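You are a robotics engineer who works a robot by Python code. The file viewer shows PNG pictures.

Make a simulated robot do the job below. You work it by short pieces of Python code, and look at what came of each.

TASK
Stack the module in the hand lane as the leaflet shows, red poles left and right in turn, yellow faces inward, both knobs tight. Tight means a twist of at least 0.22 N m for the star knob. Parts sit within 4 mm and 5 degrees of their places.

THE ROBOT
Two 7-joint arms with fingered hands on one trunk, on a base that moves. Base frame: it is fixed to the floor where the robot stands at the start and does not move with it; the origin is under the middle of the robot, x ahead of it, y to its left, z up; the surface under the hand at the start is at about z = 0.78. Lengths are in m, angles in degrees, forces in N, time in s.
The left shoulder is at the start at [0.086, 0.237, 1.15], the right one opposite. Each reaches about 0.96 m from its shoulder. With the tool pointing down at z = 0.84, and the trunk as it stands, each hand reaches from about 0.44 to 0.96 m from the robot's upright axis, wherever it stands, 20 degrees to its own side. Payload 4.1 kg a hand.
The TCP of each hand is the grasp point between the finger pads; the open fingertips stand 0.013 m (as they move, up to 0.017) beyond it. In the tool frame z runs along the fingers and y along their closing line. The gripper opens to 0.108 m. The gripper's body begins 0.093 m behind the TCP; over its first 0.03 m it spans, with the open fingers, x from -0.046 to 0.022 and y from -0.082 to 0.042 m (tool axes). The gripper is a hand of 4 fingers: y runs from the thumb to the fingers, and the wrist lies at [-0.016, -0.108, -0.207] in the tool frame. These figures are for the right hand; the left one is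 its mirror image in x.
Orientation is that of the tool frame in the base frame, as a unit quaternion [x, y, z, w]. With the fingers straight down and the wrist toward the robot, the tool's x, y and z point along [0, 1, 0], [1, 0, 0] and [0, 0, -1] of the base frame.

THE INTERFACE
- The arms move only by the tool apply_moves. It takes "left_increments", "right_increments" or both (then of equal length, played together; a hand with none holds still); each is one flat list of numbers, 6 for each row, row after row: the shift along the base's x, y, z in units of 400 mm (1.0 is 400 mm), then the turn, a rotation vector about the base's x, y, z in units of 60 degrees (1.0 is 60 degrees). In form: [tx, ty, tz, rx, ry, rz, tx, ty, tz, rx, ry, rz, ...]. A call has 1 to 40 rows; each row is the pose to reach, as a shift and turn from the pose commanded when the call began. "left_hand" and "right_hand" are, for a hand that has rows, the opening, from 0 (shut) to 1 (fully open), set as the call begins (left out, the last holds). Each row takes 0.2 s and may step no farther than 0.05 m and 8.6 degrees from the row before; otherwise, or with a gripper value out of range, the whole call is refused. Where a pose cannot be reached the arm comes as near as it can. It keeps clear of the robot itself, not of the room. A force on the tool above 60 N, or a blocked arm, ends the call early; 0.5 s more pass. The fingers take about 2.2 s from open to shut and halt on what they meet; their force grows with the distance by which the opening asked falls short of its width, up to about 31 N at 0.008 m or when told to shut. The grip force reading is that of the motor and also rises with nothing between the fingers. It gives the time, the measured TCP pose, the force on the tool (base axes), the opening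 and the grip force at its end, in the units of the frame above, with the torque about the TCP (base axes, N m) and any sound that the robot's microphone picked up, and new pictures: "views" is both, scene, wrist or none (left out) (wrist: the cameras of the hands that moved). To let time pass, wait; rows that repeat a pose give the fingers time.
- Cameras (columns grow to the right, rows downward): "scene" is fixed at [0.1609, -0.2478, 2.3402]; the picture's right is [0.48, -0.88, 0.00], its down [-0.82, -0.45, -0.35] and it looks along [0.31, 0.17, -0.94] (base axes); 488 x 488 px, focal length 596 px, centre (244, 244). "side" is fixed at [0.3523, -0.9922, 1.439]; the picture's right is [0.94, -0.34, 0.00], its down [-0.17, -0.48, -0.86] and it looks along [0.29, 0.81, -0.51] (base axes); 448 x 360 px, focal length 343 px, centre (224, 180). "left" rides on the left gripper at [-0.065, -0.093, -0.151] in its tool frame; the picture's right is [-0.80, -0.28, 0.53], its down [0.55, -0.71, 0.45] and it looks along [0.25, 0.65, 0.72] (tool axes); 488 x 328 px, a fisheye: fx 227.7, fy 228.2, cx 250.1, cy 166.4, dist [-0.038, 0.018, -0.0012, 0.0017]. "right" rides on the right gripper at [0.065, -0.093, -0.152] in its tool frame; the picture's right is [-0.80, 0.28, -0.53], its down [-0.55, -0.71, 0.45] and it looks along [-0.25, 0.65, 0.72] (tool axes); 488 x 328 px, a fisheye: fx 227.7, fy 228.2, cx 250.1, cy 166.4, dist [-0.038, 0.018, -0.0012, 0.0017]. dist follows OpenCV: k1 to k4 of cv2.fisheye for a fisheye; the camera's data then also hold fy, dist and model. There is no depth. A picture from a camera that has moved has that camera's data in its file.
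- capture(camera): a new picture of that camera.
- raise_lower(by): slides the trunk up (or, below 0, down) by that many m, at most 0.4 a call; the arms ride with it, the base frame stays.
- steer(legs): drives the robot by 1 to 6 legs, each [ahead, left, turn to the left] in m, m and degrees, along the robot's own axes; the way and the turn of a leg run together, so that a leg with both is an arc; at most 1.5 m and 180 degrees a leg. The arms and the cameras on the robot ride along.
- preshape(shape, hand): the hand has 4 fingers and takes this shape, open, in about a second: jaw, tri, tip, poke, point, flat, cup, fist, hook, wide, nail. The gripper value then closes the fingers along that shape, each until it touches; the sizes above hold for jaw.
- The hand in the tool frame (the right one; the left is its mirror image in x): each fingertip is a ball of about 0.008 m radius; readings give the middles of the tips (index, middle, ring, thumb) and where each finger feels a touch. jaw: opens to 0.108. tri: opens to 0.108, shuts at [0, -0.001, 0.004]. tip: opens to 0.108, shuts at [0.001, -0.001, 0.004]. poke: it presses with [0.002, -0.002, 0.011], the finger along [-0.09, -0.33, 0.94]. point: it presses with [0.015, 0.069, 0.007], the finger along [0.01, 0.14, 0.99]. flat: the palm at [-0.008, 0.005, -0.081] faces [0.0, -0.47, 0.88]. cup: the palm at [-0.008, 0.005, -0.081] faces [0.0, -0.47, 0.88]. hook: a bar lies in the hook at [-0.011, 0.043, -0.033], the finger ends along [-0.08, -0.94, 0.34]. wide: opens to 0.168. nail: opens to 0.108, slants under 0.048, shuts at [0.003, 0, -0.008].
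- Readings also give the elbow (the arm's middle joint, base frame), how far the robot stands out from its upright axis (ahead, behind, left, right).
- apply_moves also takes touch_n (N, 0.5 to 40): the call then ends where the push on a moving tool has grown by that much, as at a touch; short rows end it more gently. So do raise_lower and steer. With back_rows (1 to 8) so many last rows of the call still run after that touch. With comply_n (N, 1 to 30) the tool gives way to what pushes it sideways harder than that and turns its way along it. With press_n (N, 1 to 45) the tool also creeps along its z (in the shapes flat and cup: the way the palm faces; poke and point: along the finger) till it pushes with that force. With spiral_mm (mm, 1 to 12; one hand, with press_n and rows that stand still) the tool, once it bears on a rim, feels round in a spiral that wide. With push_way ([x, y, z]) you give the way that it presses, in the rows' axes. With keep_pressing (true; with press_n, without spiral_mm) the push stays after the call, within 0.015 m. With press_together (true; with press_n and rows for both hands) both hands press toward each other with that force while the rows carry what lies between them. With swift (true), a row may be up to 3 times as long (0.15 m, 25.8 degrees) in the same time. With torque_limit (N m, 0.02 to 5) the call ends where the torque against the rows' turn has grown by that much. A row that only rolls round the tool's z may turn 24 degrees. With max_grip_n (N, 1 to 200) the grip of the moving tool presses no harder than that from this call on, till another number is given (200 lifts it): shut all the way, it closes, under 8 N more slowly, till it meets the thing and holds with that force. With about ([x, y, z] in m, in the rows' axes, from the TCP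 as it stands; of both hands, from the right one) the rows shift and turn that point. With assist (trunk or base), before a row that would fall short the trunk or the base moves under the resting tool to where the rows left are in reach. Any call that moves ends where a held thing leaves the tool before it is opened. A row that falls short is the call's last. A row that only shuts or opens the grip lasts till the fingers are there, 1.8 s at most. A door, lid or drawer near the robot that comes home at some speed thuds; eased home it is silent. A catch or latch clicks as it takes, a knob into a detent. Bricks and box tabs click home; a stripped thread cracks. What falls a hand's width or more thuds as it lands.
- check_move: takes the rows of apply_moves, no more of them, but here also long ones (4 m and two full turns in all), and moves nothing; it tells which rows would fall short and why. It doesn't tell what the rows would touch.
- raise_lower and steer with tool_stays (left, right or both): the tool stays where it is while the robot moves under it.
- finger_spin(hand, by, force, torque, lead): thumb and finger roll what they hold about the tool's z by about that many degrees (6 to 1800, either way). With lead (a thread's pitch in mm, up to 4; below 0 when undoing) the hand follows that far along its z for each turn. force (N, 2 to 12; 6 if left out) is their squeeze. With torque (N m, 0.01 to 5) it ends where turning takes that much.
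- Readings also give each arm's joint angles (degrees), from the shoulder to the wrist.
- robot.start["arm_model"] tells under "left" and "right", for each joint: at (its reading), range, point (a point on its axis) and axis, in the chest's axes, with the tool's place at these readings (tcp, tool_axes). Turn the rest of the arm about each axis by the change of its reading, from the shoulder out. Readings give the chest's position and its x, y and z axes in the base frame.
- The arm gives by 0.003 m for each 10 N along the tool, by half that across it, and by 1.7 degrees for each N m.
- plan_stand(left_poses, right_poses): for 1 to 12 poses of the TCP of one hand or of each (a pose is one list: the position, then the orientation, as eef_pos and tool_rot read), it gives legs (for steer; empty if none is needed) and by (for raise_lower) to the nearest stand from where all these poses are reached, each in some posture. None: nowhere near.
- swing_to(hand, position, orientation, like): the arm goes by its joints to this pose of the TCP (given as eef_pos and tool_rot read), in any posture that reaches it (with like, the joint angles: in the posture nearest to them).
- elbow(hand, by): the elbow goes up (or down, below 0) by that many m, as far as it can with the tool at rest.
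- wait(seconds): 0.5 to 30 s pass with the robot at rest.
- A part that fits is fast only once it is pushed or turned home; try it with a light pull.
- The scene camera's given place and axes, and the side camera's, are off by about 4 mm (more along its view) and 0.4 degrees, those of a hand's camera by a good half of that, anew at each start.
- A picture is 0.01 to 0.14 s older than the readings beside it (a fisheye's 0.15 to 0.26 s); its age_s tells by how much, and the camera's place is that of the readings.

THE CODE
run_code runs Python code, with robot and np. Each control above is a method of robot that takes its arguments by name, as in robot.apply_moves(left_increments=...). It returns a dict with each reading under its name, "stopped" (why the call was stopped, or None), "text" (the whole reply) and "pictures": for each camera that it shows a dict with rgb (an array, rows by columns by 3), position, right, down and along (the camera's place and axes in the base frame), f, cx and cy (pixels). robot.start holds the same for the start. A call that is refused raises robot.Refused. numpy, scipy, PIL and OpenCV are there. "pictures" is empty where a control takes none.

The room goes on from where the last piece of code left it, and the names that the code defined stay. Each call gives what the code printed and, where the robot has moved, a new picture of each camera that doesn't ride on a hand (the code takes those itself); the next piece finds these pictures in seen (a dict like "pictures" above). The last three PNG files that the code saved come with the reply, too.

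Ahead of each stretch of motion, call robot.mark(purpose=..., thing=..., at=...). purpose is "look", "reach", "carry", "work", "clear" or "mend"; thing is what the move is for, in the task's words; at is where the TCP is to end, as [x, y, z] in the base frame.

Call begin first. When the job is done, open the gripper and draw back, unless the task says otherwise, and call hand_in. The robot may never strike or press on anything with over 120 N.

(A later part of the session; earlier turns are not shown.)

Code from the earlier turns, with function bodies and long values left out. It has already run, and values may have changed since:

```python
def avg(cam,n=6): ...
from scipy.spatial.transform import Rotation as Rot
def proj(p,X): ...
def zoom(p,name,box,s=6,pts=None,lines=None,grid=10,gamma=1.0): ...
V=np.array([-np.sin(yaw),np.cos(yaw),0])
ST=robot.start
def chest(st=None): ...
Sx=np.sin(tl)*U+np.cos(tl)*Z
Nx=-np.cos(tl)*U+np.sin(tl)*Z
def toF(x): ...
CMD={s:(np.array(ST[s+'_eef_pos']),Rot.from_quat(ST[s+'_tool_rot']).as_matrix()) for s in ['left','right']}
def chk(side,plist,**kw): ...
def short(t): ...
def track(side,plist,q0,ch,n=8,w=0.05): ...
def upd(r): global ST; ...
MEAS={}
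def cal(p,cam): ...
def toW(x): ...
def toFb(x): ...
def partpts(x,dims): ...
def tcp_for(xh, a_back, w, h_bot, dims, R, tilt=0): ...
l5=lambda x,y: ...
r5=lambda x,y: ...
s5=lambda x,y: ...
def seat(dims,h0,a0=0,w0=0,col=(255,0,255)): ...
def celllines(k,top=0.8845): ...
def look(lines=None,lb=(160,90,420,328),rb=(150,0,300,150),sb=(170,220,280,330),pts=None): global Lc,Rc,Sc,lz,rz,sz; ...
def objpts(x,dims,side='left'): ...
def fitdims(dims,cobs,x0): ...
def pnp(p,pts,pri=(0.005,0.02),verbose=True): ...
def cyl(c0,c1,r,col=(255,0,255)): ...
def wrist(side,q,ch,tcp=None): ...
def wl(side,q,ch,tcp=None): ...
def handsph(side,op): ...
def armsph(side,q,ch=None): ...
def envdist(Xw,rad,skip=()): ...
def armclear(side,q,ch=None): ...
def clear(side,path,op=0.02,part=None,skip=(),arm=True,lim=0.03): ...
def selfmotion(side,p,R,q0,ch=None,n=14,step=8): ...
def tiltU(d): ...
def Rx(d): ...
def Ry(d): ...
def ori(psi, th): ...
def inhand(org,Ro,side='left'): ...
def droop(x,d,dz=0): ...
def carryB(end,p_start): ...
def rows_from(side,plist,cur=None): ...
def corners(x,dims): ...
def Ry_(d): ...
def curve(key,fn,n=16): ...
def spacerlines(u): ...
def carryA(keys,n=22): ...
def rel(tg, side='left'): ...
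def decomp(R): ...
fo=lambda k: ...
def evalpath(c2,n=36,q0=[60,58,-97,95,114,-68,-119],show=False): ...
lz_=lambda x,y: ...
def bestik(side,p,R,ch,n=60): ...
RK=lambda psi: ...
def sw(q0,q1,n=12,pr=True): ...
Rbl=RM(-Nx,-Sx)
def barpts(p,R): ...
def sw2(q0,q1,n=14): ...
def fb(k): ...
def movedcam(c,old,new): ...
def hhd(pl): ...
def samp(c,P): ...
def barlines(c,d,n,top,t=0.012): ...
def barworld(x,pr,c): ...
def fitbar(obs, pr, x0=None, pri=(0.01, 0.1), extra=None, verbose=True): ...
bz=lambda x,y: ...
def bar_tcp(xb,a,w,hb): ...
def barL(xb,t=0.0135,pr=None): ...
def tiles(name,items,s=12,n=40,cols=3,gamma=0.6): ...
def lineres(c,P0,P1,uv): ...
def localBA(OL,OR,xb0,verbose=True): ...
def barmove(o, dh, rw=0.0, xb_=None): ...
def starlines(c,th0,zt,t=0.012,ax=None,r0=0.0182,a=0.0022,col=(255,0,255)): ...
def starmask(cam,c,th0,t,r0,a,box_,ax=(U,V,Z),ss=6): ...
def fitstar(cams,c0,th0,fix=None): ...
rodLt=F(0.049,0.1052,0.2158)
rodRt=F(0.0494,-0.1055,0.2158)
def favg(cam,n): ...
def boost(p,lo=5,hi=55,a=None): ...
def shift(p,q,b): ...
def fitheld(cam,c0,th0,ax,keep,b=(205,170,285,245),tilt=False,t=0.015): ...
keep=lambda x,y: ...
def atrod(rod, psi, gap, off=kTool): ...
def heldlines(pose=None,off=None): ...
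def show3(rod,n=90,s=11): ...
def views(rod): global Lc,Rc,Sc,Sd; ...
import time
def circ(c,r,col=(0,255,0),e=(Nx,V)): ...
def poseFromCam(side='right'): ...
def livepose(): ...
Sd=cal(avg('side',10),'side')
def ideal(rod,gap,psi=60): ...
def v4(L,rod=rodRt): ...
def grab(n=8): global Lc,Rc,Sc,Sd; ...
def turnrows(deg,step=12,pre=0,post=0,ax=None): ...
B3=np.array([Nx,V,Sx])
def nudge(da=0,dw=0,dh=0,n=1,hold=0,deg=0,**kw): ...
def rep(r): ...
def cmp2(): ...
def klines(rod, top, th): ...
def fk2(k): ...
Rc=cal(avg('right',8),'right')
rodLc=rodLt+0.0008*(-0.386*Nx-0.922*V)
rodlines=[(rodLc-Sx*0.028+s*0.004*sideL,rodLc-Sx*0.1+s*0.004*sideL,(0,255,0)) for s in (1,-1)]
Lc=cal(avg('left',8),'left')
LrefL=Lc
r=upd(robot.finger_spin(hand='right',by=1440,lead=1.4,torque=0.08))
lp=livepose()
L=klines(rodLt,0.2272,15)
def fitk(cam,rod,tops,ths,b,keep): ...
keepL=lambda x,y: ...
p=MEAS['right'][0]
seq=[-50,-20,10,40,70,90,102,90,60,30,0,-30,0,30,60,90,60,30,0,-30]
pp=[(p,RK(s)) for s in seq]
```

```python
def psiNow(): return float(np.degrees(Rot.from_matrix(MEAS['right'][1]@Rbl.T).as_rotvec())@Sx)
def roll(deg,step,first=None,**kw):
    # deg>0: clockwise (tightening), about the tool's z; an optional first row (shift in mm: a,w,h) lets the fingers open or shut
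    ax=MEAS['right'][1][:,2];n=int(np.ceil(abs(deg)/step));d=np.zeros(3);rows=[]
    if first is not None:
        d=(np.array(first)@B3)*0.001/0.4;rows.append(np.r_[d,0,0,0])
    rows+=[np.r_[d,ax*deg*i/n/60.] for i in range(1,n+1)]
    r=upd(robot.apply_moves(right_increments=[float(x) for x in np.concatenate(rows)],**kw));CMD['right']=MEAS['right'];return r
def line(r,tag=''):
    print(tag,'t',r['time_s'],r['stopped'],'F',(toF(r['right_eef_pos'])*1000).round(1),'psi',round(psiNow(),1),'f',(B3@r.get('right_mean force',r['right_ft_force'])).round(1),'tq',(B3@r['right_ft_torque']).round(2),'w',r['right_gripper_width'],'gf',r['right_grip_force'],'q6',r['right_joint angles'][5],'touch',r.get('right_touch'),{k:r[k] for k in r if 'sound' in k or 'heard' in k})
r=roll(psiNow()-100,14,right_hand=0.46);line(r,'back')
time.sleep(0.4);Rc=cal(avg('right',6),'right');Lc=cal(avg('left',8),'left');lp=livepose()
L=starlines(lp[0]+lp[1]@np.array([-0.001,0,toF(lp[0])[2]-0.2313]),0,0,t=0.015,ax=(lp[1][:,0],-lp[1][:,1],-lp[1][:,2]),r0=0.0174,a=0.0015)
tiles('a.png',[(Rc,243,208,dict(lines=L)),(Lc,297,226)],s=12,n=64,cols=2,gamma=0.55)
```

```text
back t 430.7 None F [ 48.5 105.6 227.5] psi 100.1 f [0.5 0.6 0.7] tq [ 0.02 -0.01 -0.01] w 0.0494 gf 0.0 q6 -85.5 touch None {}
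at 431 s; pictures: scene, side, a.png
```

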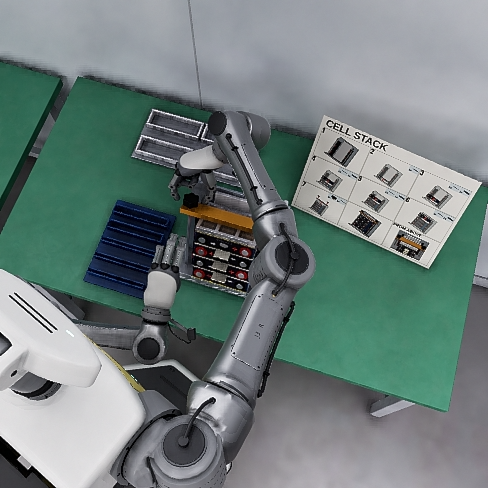

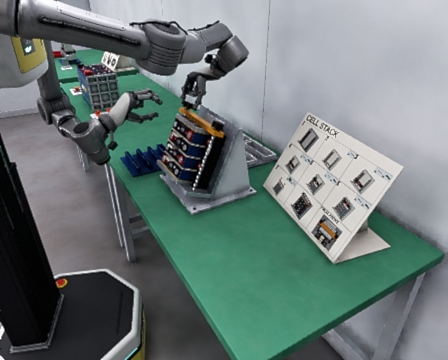

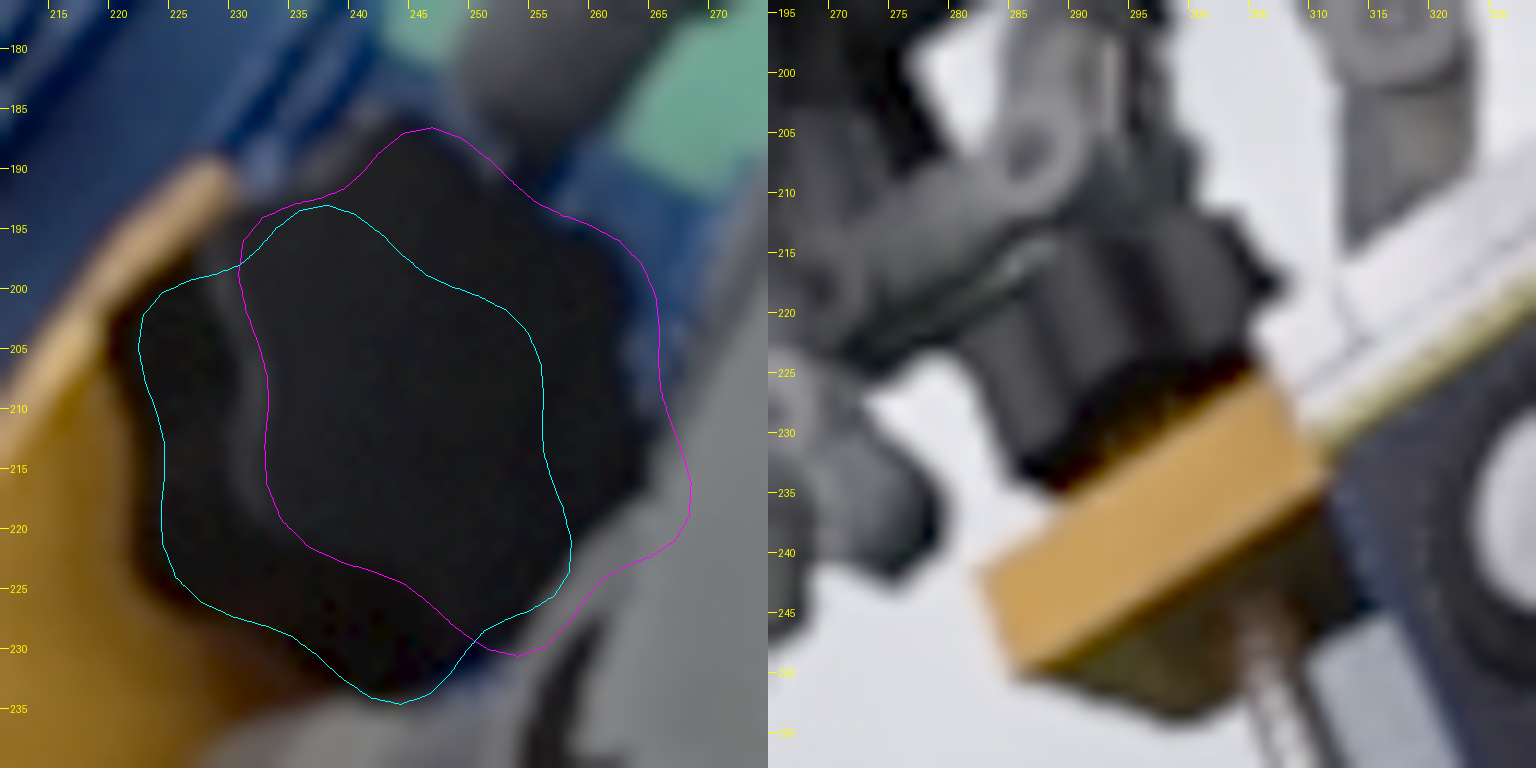

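```python
r=roll(130,11,first=(1.0,-1.2,-0.3),right_hand=0.25,torque_limit=0.12);line(r,'turn')
print(r['right_fingertips'][0],r['right_fingertips'][3],r['right_joint angles'])
time.sleep(0.4);Rc=cal(avg('right',6),'right');Lc=cal(avg('left',8),'left');lp=livepose()
L=starlines(lp[0]+lp[1]@np.array([-0.001,0,toF(lp[0])[2]-0.2313]),0,0,t=0.015,ax=(lp[1][:,0],-lp[1][:,1],-lp[1][:,2]),r0=0.0174,a=0.0015)
tiles('a.png',[(Rc,243,208,dict(lines=L)),(Lc,297,226)],s=12,n=64,cols=2,gamma=0.55)
```

```text
turn t 433.9 None F [ 48.5 105.2 226.9] psi -30.1 f [-2.3  5.3  2.1] tq [ 0.01 -0.09  0.07] w 0.0319 gf 14.6 q6 -86.5 touch [[0.0001, 0.0184, 0.0041], None, None, [-0.0013, -0.0182, 0.0026]] {}
[0.0002, 0.0228, 0.004] [-0.0023, -0.0241, 0.0026] [90.4, 5.9, -92.0, 87.6, 75.8, -86.5, 107.4]
at 434 s; pictures: scene, side, a.png
```

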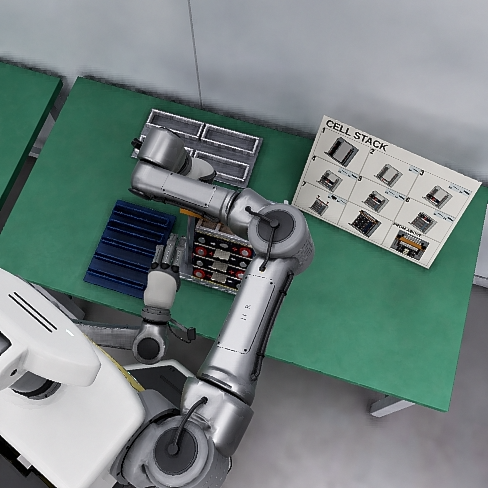

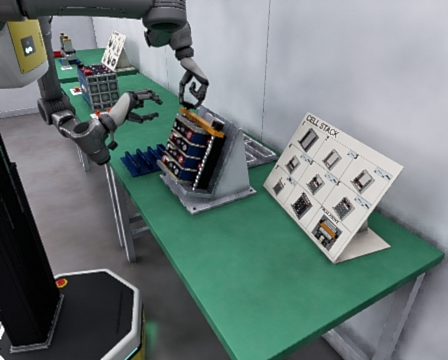

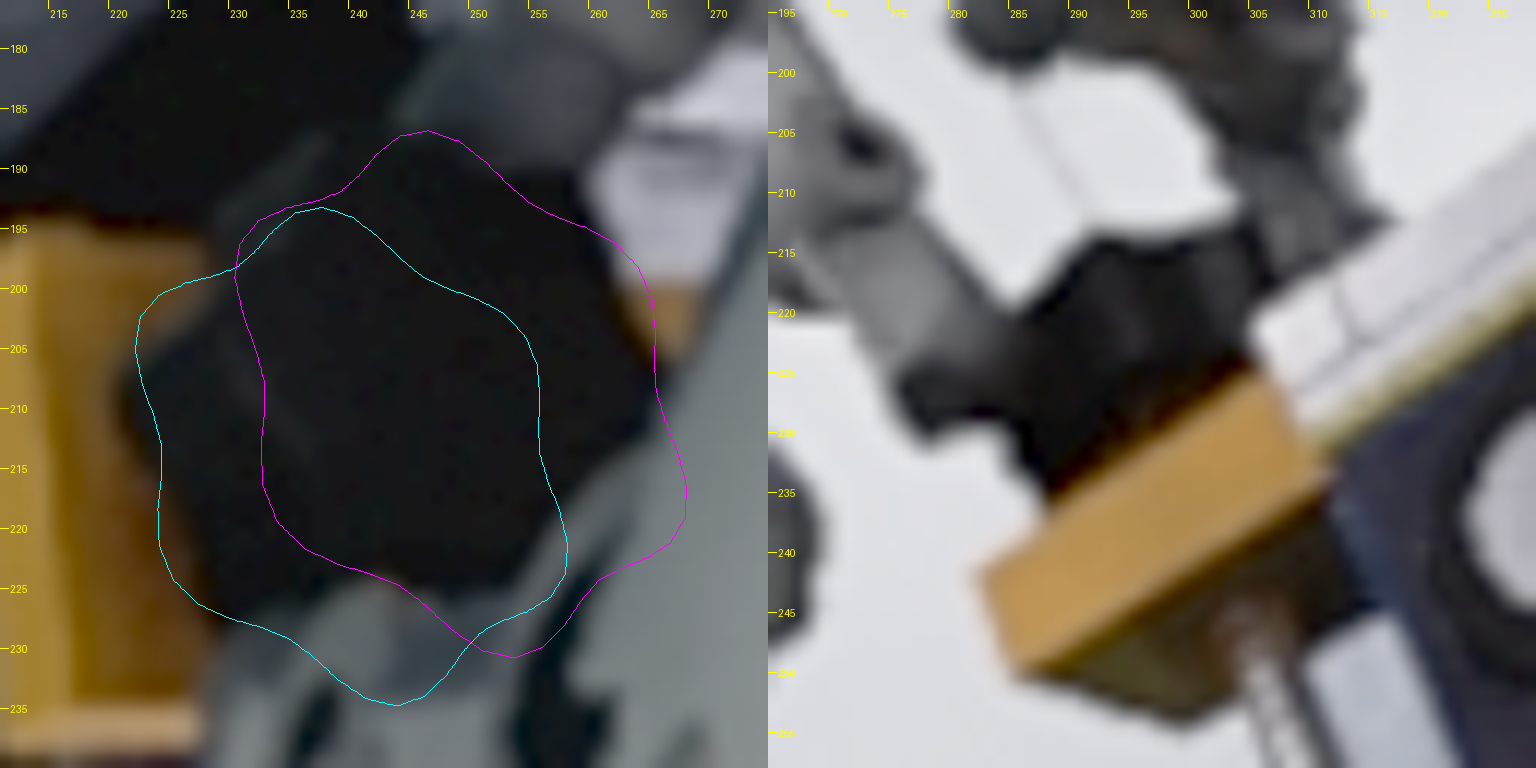

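```python
def stroke(start,end,shift_=(0,0,-0.42),tl=0.12,step=11,op=0.25):
    r=roll(psiNow()-start,15,first=(0,0,0),right_hand=0.45)
    if r['stopped']: line(r,'back');return r
    r=roll(psiNow()-end,step,first=shift_,right_hand=op,torque_limit=tl);line(r,'turn');return r
def topL():
    global Lc
    time.sleep(0.3);Lc=cal(avg('left',6),'left')
    print('   bar L',shift(LrefL,Lc,(278,240,310,260))[0],'R',shift(LrefL,Lc,(434,108,452,140))[0],'ref',shift(LrefL,Lc,(330,250,375,298))[0])
for i in range(5):
    r=stroke(90,-30,(-0.4,0.7,-0.3) if i==0 else (0,0,-0.42))
    topL()
    if r['stopped'] or np.linalg.norm(r['right_ft_force'])>12: break
Rc=cal(avg('right',6),'right');lp=livepose()
L=klines(rodLc,0.2290,44)
tiles('a.png',[(Rc,243,208),(Lc,297,226,dict(lines=L))],s=12,n=64,cols=2,gamma=0.55)
```

```text
turn t 441.6 None F [ 50.3 104.6 226.4] psi -30.2 f [-0.3  0.3  0.4] tq [ 0.03 -0.06  0.07] w 0.031 gf 16.1 q6 -83.9 touch [[-0.0001, 0.0191, 0.0043], None, None, [-0.0012, -0.0182, 0.0033]] {}
   bar L [-0.25 -0.27] R [ 0.09 -0.08] ref [-0.13 -0.08]
turn t 448.4 None F [ 49.8 105.7 225.9] psi -30.6 f [-3.5  3.7  1.5] tq [-0.01 -0.04  0.05] w 0.03 gf 13.5 q6 -80.9 touch [[-0.0007, 0.0185, 0.0037], None, None, [-0.0013, -0.0186, 0.0032]] {}
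   bar L [-0.06 -0.49] R [ 0.27 -0.34] ref [ 0.15 -0.26]
turn t 456.3 None F [ 49.2 106.1 225.2] psi -30.6 f [-0.7  0.7  1.3] tq [ 0.09 -0.08  0.03] w 0.0307 gf 15.4 q6 -77.7 touch [[-0.0001, 0.018, 0.0038], None, None, [-0.001, -0.0177, 0.0024]] {}
   bar L [-0.02 -0.36] R [ 0.03 -0.13] ref [ 0.07 -0.43]
turn t 463.3 None F [ 49.9 105.4 225.3] psi -30.1 f [-3.   3.8  1.3] tq [ 0.04 -0.11  0.05] w 0.031 gf 15.9 q6 -74.9 touch [[-0.0012, 0.0184, 0.0046], None, None, [-0.0013, -0.0177, 0.0032]] {}
   bar L [ 0.11 -0.47] R [ 0.26 -0.27] ref [ 0.34 -0.35]
turn t 471.1 None F [ 49.6 104.2 225.4] psi -30.4 f [-1.   0.6  0.9] tq [ 0.03 -0.11 -0.  ] w 0.0323 gf 18.9 q6 -73.1 touch [[0.0001, 0.0187, 0.0044], None, None, [-0.0008, -0.0185, 0.0038]] {}
   bar L [ 0.   -0.28] R [ 0.26 -0.24] ref [ 0.2  -0.28]
at 471 s; pictures: scene, side, a.png
```

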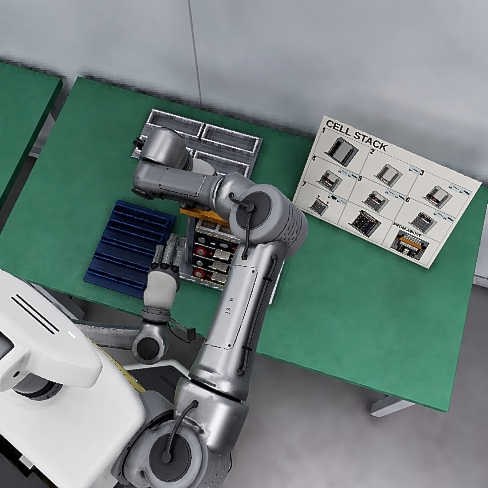

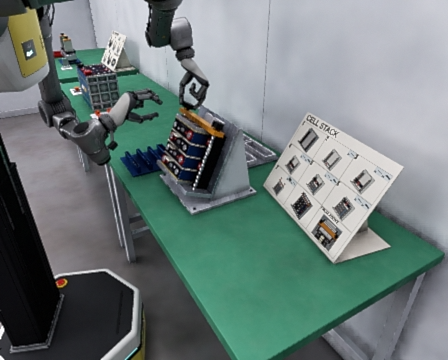

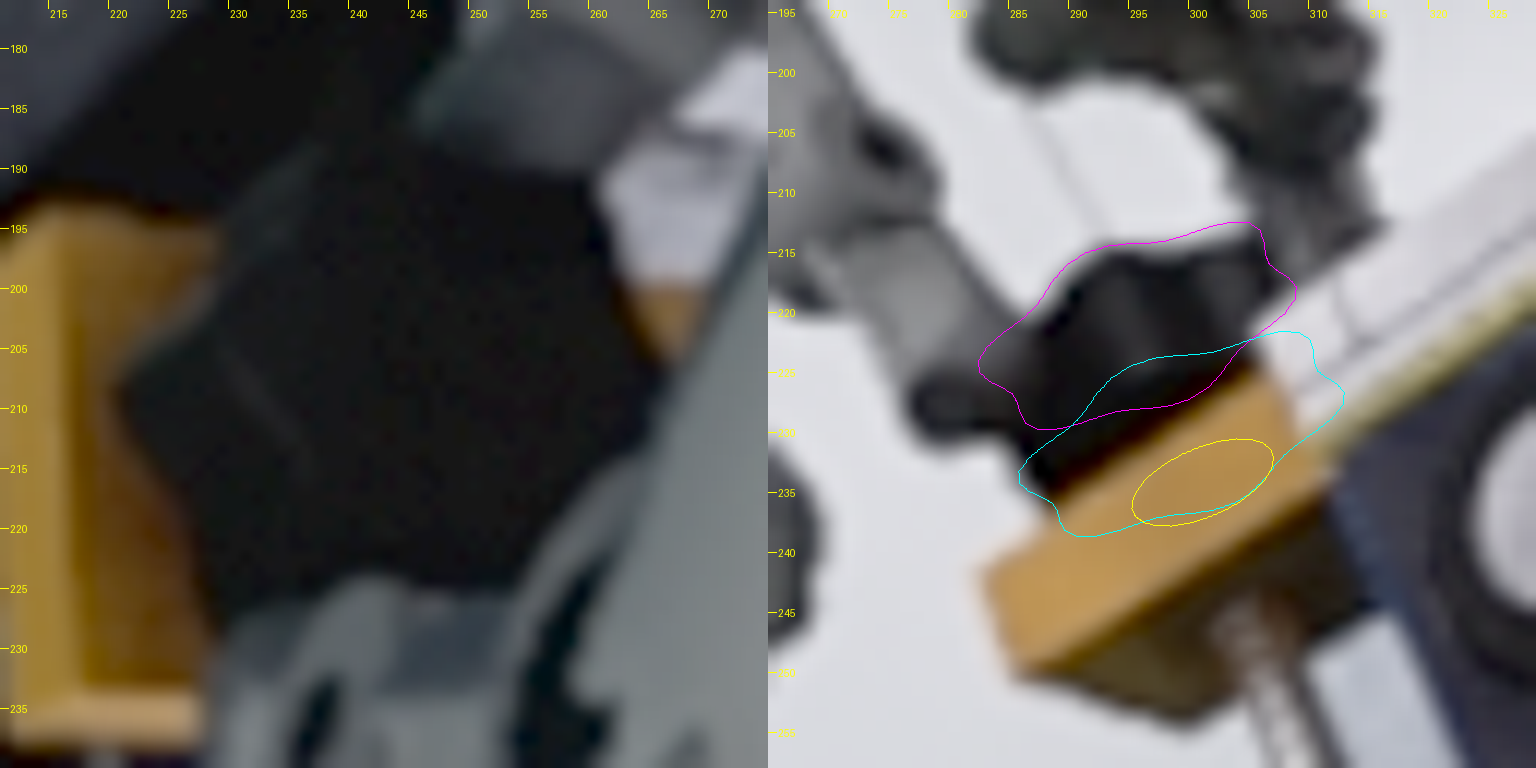

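```python
for i in range(5):
    r=stroke(90,-30,(0,0,-0.47),step=10)
    topL()
    if r['stopped'] or np.linalg.norm(r['right_ft_force'])>12 or (B3@r['right_ft_torque'])[2]>0.13: break
print(r['text'][:300] if r['stopped'] else '')
Rc=cal(avg('right',6),'right');lp=livepose()
L=klines(rodLc,0.2265,44)
tiles('a.png',[(Rc,243,208),(Lc,297,226,dict(lines=L)),(Lc,425,122)],s=10,n=64,cols=3,gamma=0.55)
```

```text
turn t 478.6 None F [ 48.6 104.2 223.6] psi -30.5 f [-6.   5.   1.1] tq [ 0.03 -0.12  0.03] w 0.0319 gf 22.7 q6 -70.5 touch [[0.0023, 0.0175, 0.0039], None, None, [-0.0007, -0.0194, 0.0026]] {}
   bar L [-0.06 -0.46] R [ 0.21 -0.45] ref [ 0.26 -0.54]
turn t 485.0 stopped in row 5 (right hand): the torque grew by the amount asked; the commanded pose is now the measured one F [ 51.1 106.  224.8] psi 60.0 f [ 0.9  1.1 -0.3] tq [-0.03  0.    0.04] w 0.0316 gf 12.8 q6 -51.4 touch [[0.0006, 0.018, 0.0039], None, None, [-0.0015, -0.0175, 0.0029]] {}
   bar L [-0.4  0.1] R [-0.45 -0.02] ref [-0.54 -0.16]
time_s: 485.0
left_eef_pos: [0.507, 0.1078, 1.0662]
left_tool_rot: [0.481, 0.636, 0.502, 0.335]
left_ft_force: [0.2, -0.2, 0.5]
left_ft_torque: [-0.02, -0.01, 0.01]
left_gripper_width: 0.0275
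left_grip_force: 0.1
left_shape: tri
left_fingertips: [[-0.0088, 0.0207, 0.0038], [0.0095, 0.0206, 0.0035],
at 485 s; pictures: scene, side, a.png
```

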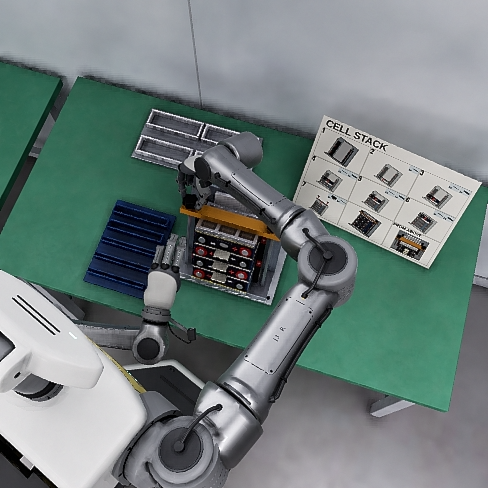

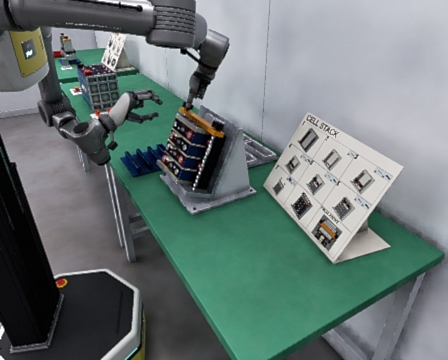

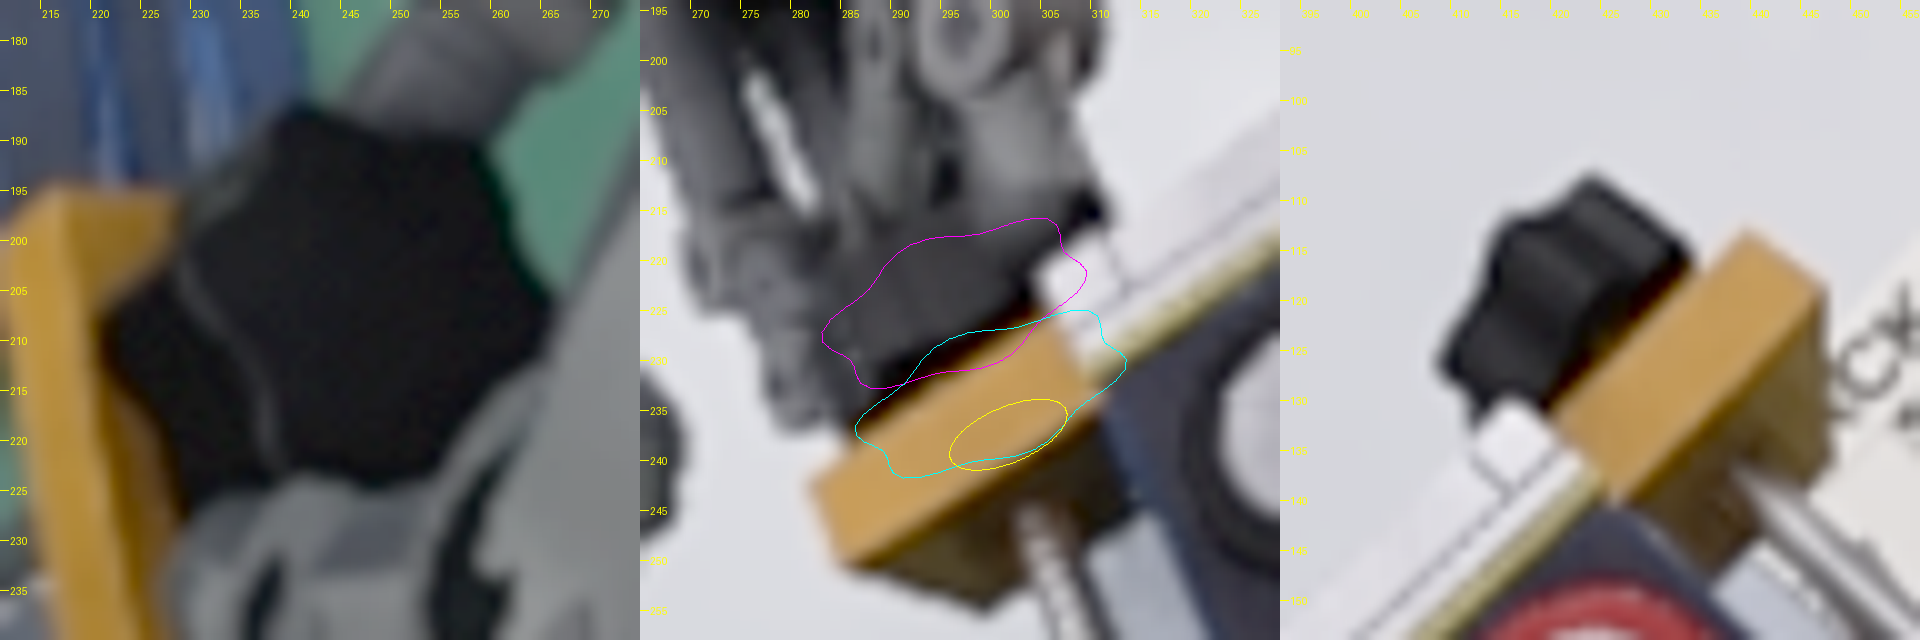

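```python
r=roll(90,5,torque_limit=0.15);line(r,'turn');topL()
Rc=cal(avg('right',6),'right')
tiles('a.png',[(Rc,243,208),(Lc,297,226,dict(lines=klines(rodLc,0.2265,44))),(Lc,425,122)],s=10,n=64,cols=3,gamma=0.55)
```

```text
turn t 486.6 stopped in row 4 (right hand): the torque grew by the amount asked; the commanded pose is now the measured one F [ 49.4 106.1 223.9] psi 46.6 f [ 2.1  1.9 -0.6] tq [-0.    0.03  0.06] w 0.0309 gf 14.0 q6 -45.5 touch [[-0.0008, 0.0184, 0.0039], None, None, [-0.0009, -0.0189, 0.0026]] {}
   bar L [-0.41 -0.7 ] R [-0.98 -0.39] ref [-0.69 -1.37]
at 487 s; pictures: scene, side, a.png
```

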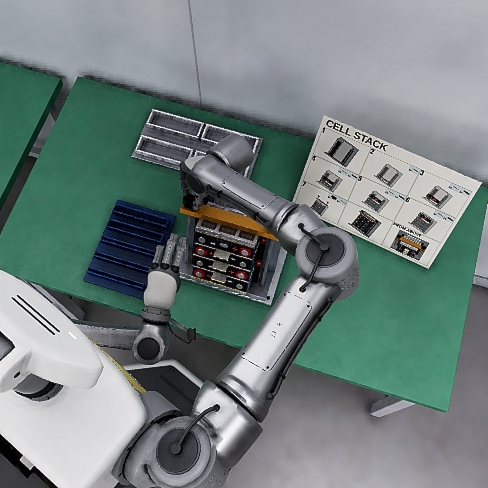

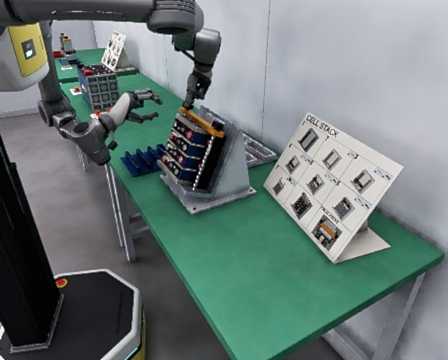

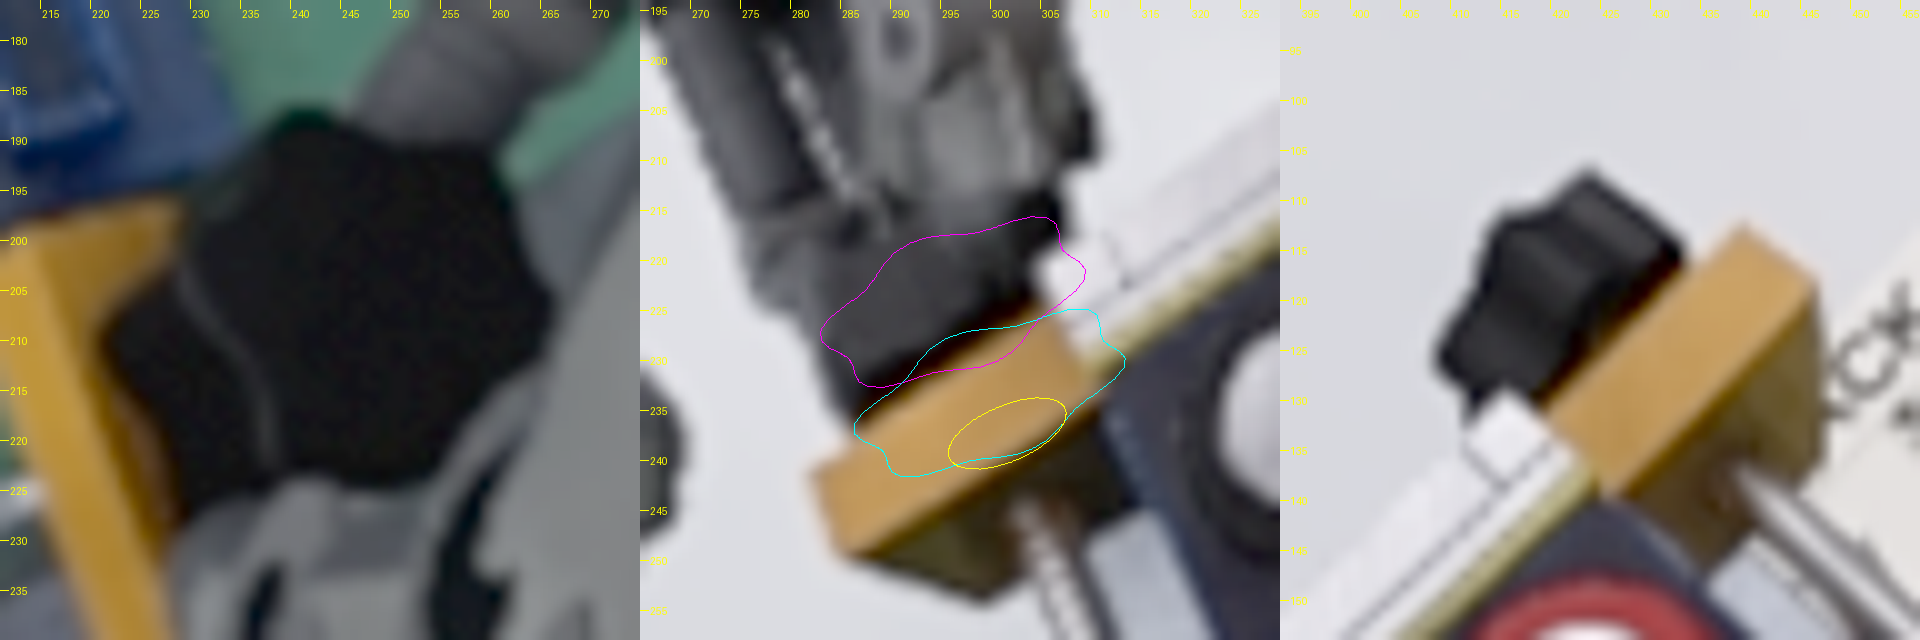

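```python
def ktool(tag=''):
    global Rc
    Rc=cal(avg('right',6),'right');return Rc
R0_=Rc
r=roll(66,2.2,right_hand=0.205,torque_limit=0.26);line(r,'tighten');topL();print([k for k in r if k not in robot.start])
Rc=cal(avg('right',6),'right')
tiles('a.png',[(R0_,243,208),(Rc,243,208),(Lc,297,226)],s=10,n=64,cols=3,gamma=0.55)
```

```text
tighten t 493.9 None F [ 49.3 104.3 224.6] psi -18.9 f [ 0.5 -2.6  0.9] tq [ 0.01 -0.04  0.18] w 0.0279 gf 25.5 q6 -64.7 touch [[-0.0003, 0.0185, 0.0039], None, None, [-0.0004, -0.0192, 0.003]] {}
   bar L [-0.68  0.16] R [-0.38  0.12] ref [-0.63  0.15]
['right_touch', "right joints allow a turn about the tool's z of"]
at 494 s; pictures: scene, side, a.png
```

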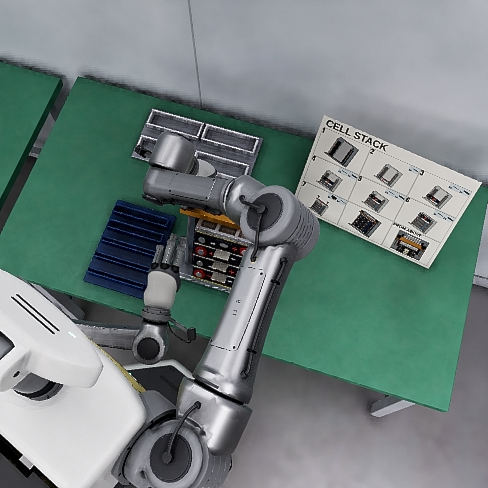

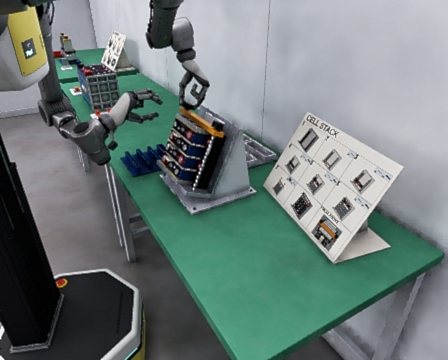

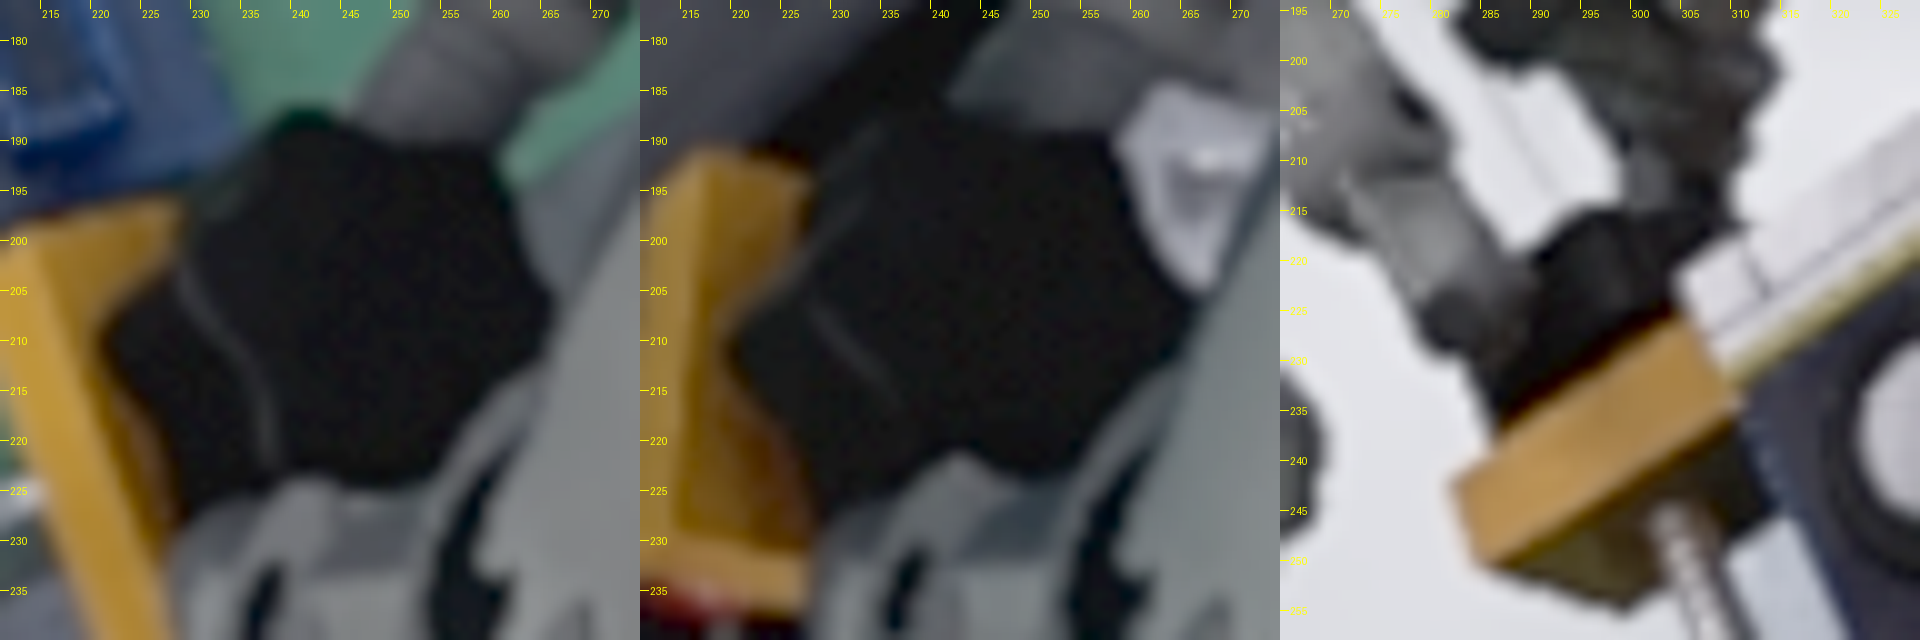

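```python
r=roll(psiNow()-95,15,first=(0,0,0),right_hand=0.45);line(r,'back')
time.sleep(0.3);Rc=cal(avg('right',6),'right');lp=livepose()
L=starlines(lp[0]+lp[1]@np.array([-0.001,0,toF(lp[0])[2]-0.2268]),0,0,t=0.015,ax=(lp[1][:,0],-lp[1][:,1],-lp[1][:,2]),r0=0.0174,a=0.0015)
topL()
tiles('a.png',[(Rc,243,208,dict(lines=L)),(Lc,297,226)],s=12,n=64,cols=2,gamma=0.55)
```

```text
back t 497.2 None F [ 49.1 106.3 224.2] psi 94.9 f [ 0.4 -0.4  0. ] tq [ 0.02  0.02 -0.05] w 0.0513 gf 0.1 q6 -77.7 touch None {}
   bar L [0.23 0.63] R [-0.59  0.04] ref [-0.7  0.3]
at 497 s; pictures: scene, side, a.png
```

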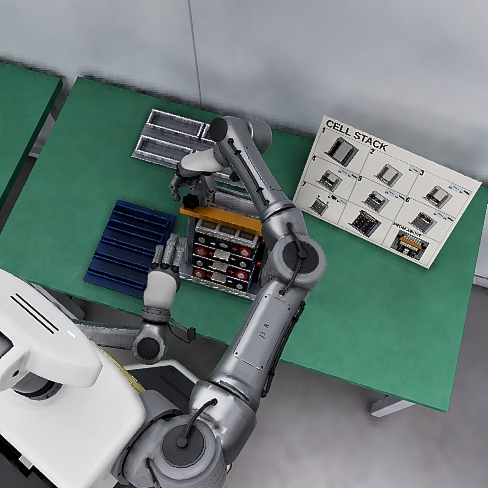

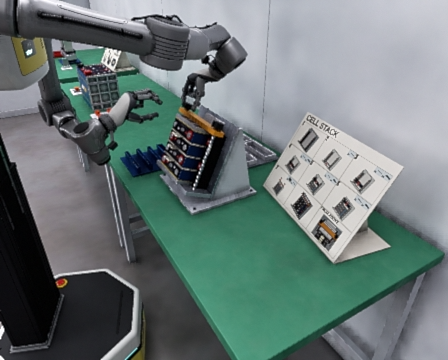

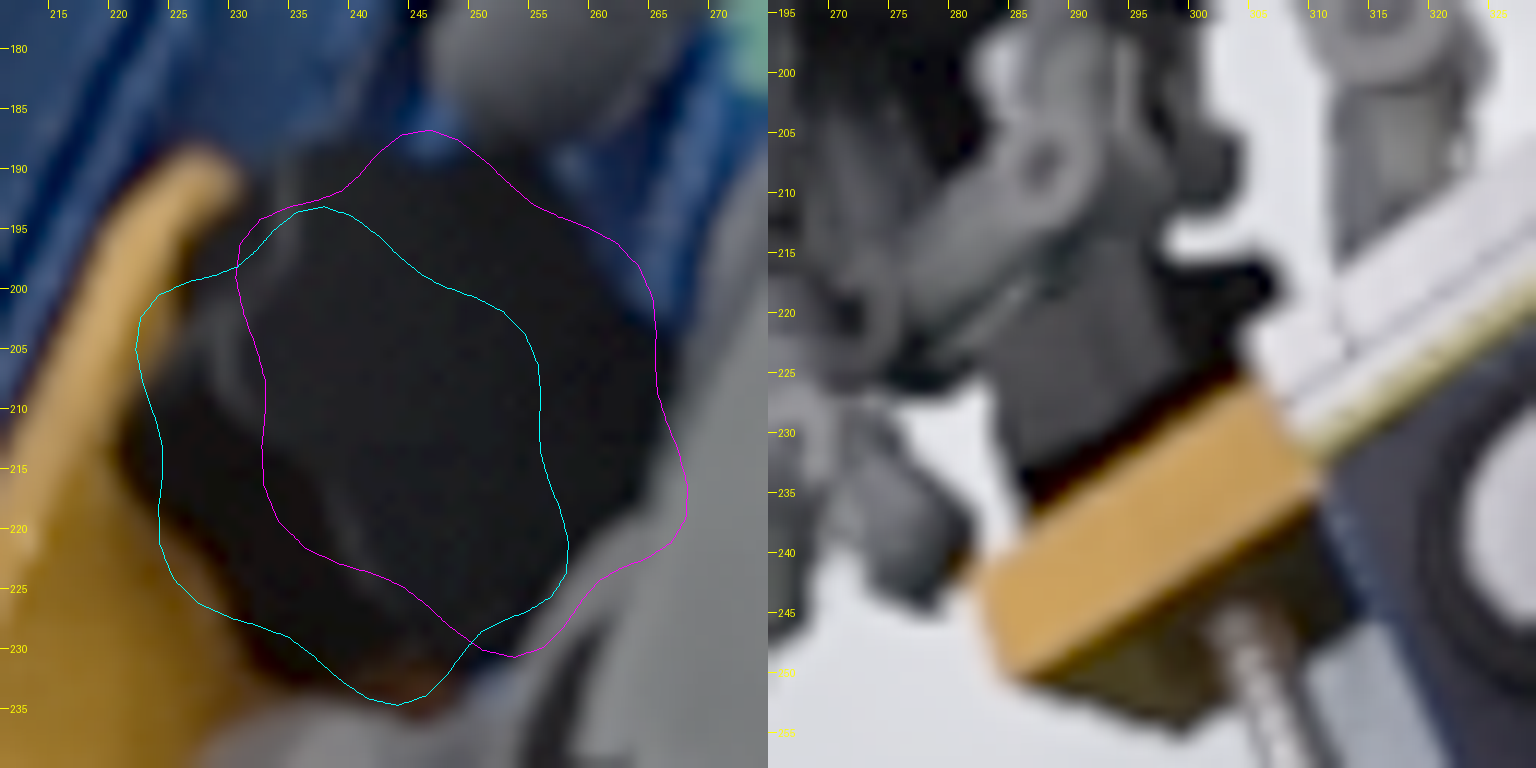

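```python
r=roll(70,3,first=(0.8,-0.3,-0.3),right_hand=0.205,torque_limit=0.38);line(r,'tighten');topL()
Rc2=cal(avg('right',6),'right')
tiles('a.png',[(Rc,243,208),(Rc2,243,208),(Lc,297,226)],s=10,n=64,cols=3,gamma=0.55)
```

```text
tighten t 506.6 stopped in row 25 (right hand): the torque grew by the amount asked; the commanded pose is now the measured one F [ 49.9 105.3 223.3] psi 25.5 f [-1.6  1.   0.1] tq [-0.04 -0.08  0.23] w 0.028 gf 25.7 q6 -42.2 touch [[0.0006, 0.0183, 0.0044], None, None, [-0.0009, -0.0181, 0.0028]] {}
   bar L [-0.39  0.07] R [-0.32 -0.1 ] ref [-0.32  0.05]
at 507 s; pictures: scene, side, a.png
```

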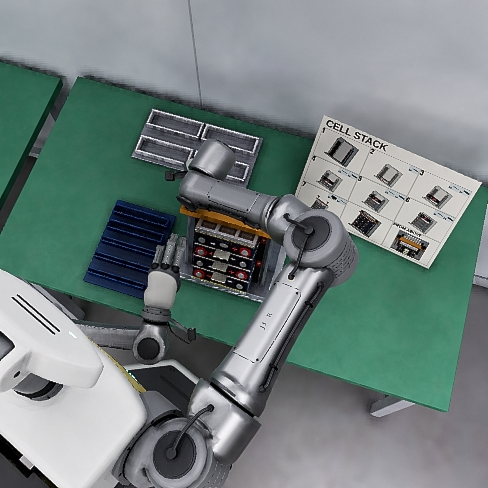

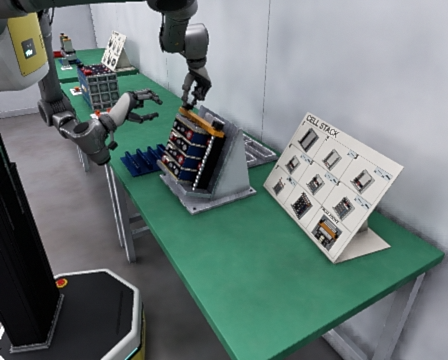

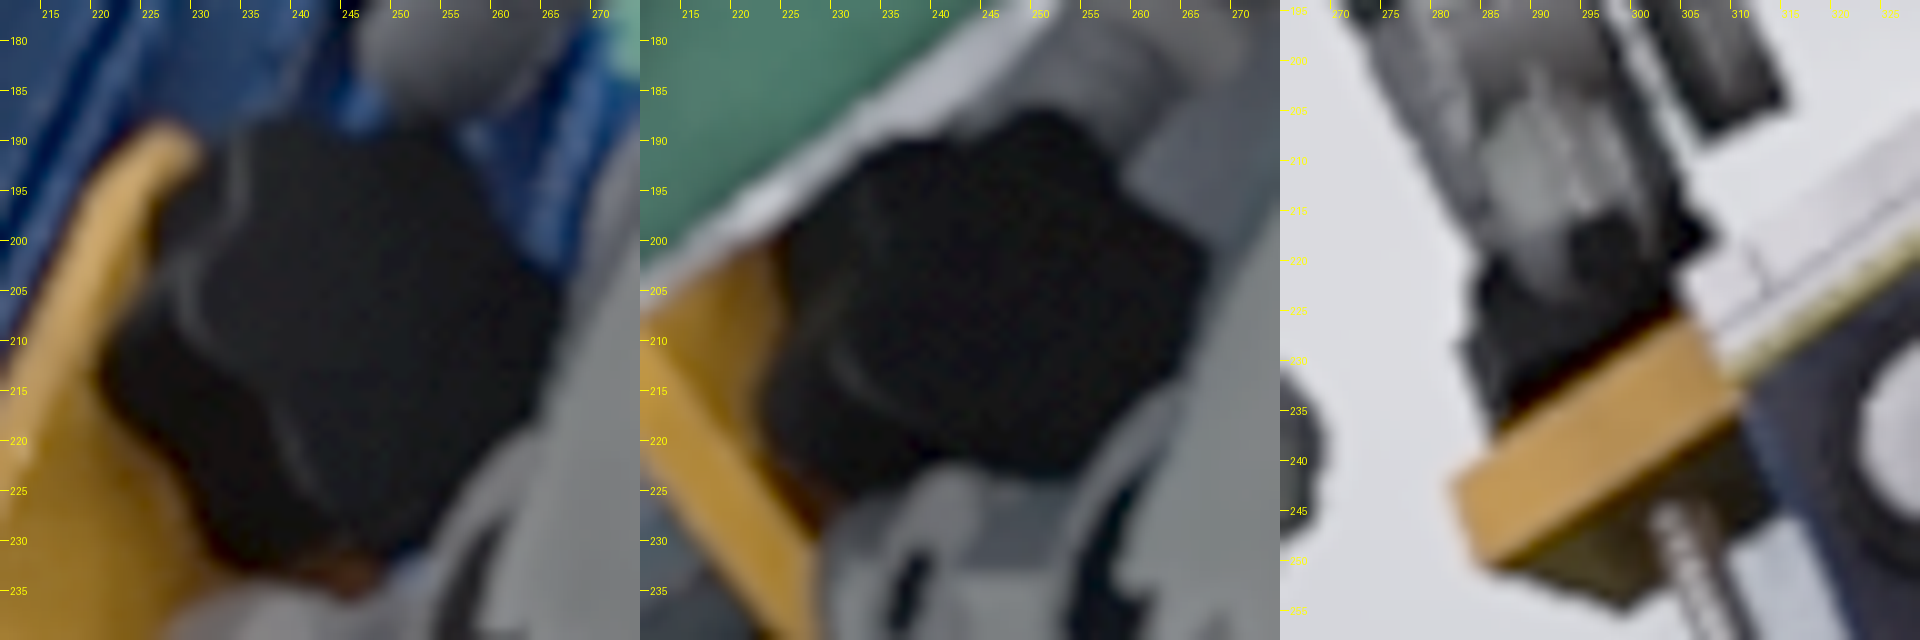

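```python
def holdtwist(deg,n=4,hold=2,**kw):
    ax=MEAS['right'][1][:,2];rows=[np.r_[0,0,0,ax*deg*i/n/60.] for i in range(1,n+1)];rows+=[rows[-1]]*hold
    r=upd(robot.apply_moves(right_increments=[float(x) for x in np.concatenate(rows)],**kw));CMD['right']=MEAS['right'];return r
r=holdtwist(5,torque_limit=0.3);line(r,'hold');print([k for k in r if k not in robot.start])
Rc3=cal(avg('right',6),'right');topL()
tiles('a.png',[(Rc2,243,208),(Rc3,243,208),(Lc,297,226)],s=10,n=64,cols=3,gamma=0.55)
```

```text
hold t 508.7 None F [ 49.3 104.5 222.8] psi 20.9 f [-2.1  0.4  0.7] tq [ 0.   -0.04  0.3 ] w 0.0284 gf 24.7 q6 -43.5 touch [[0.0011, 0.0179, 0.0042], None, None, [-0.0008, -0.0183, 0.0029]] {}
['left_mean force', 'right_mean force', 'right_touch', "right joints allow a turn about the tool's z of"]
   bar L [-0.6   0.12] R [-0.45 -0.02] ref [-0.52  0.12]
at 509 s; pictures: scene, side, a.png
```

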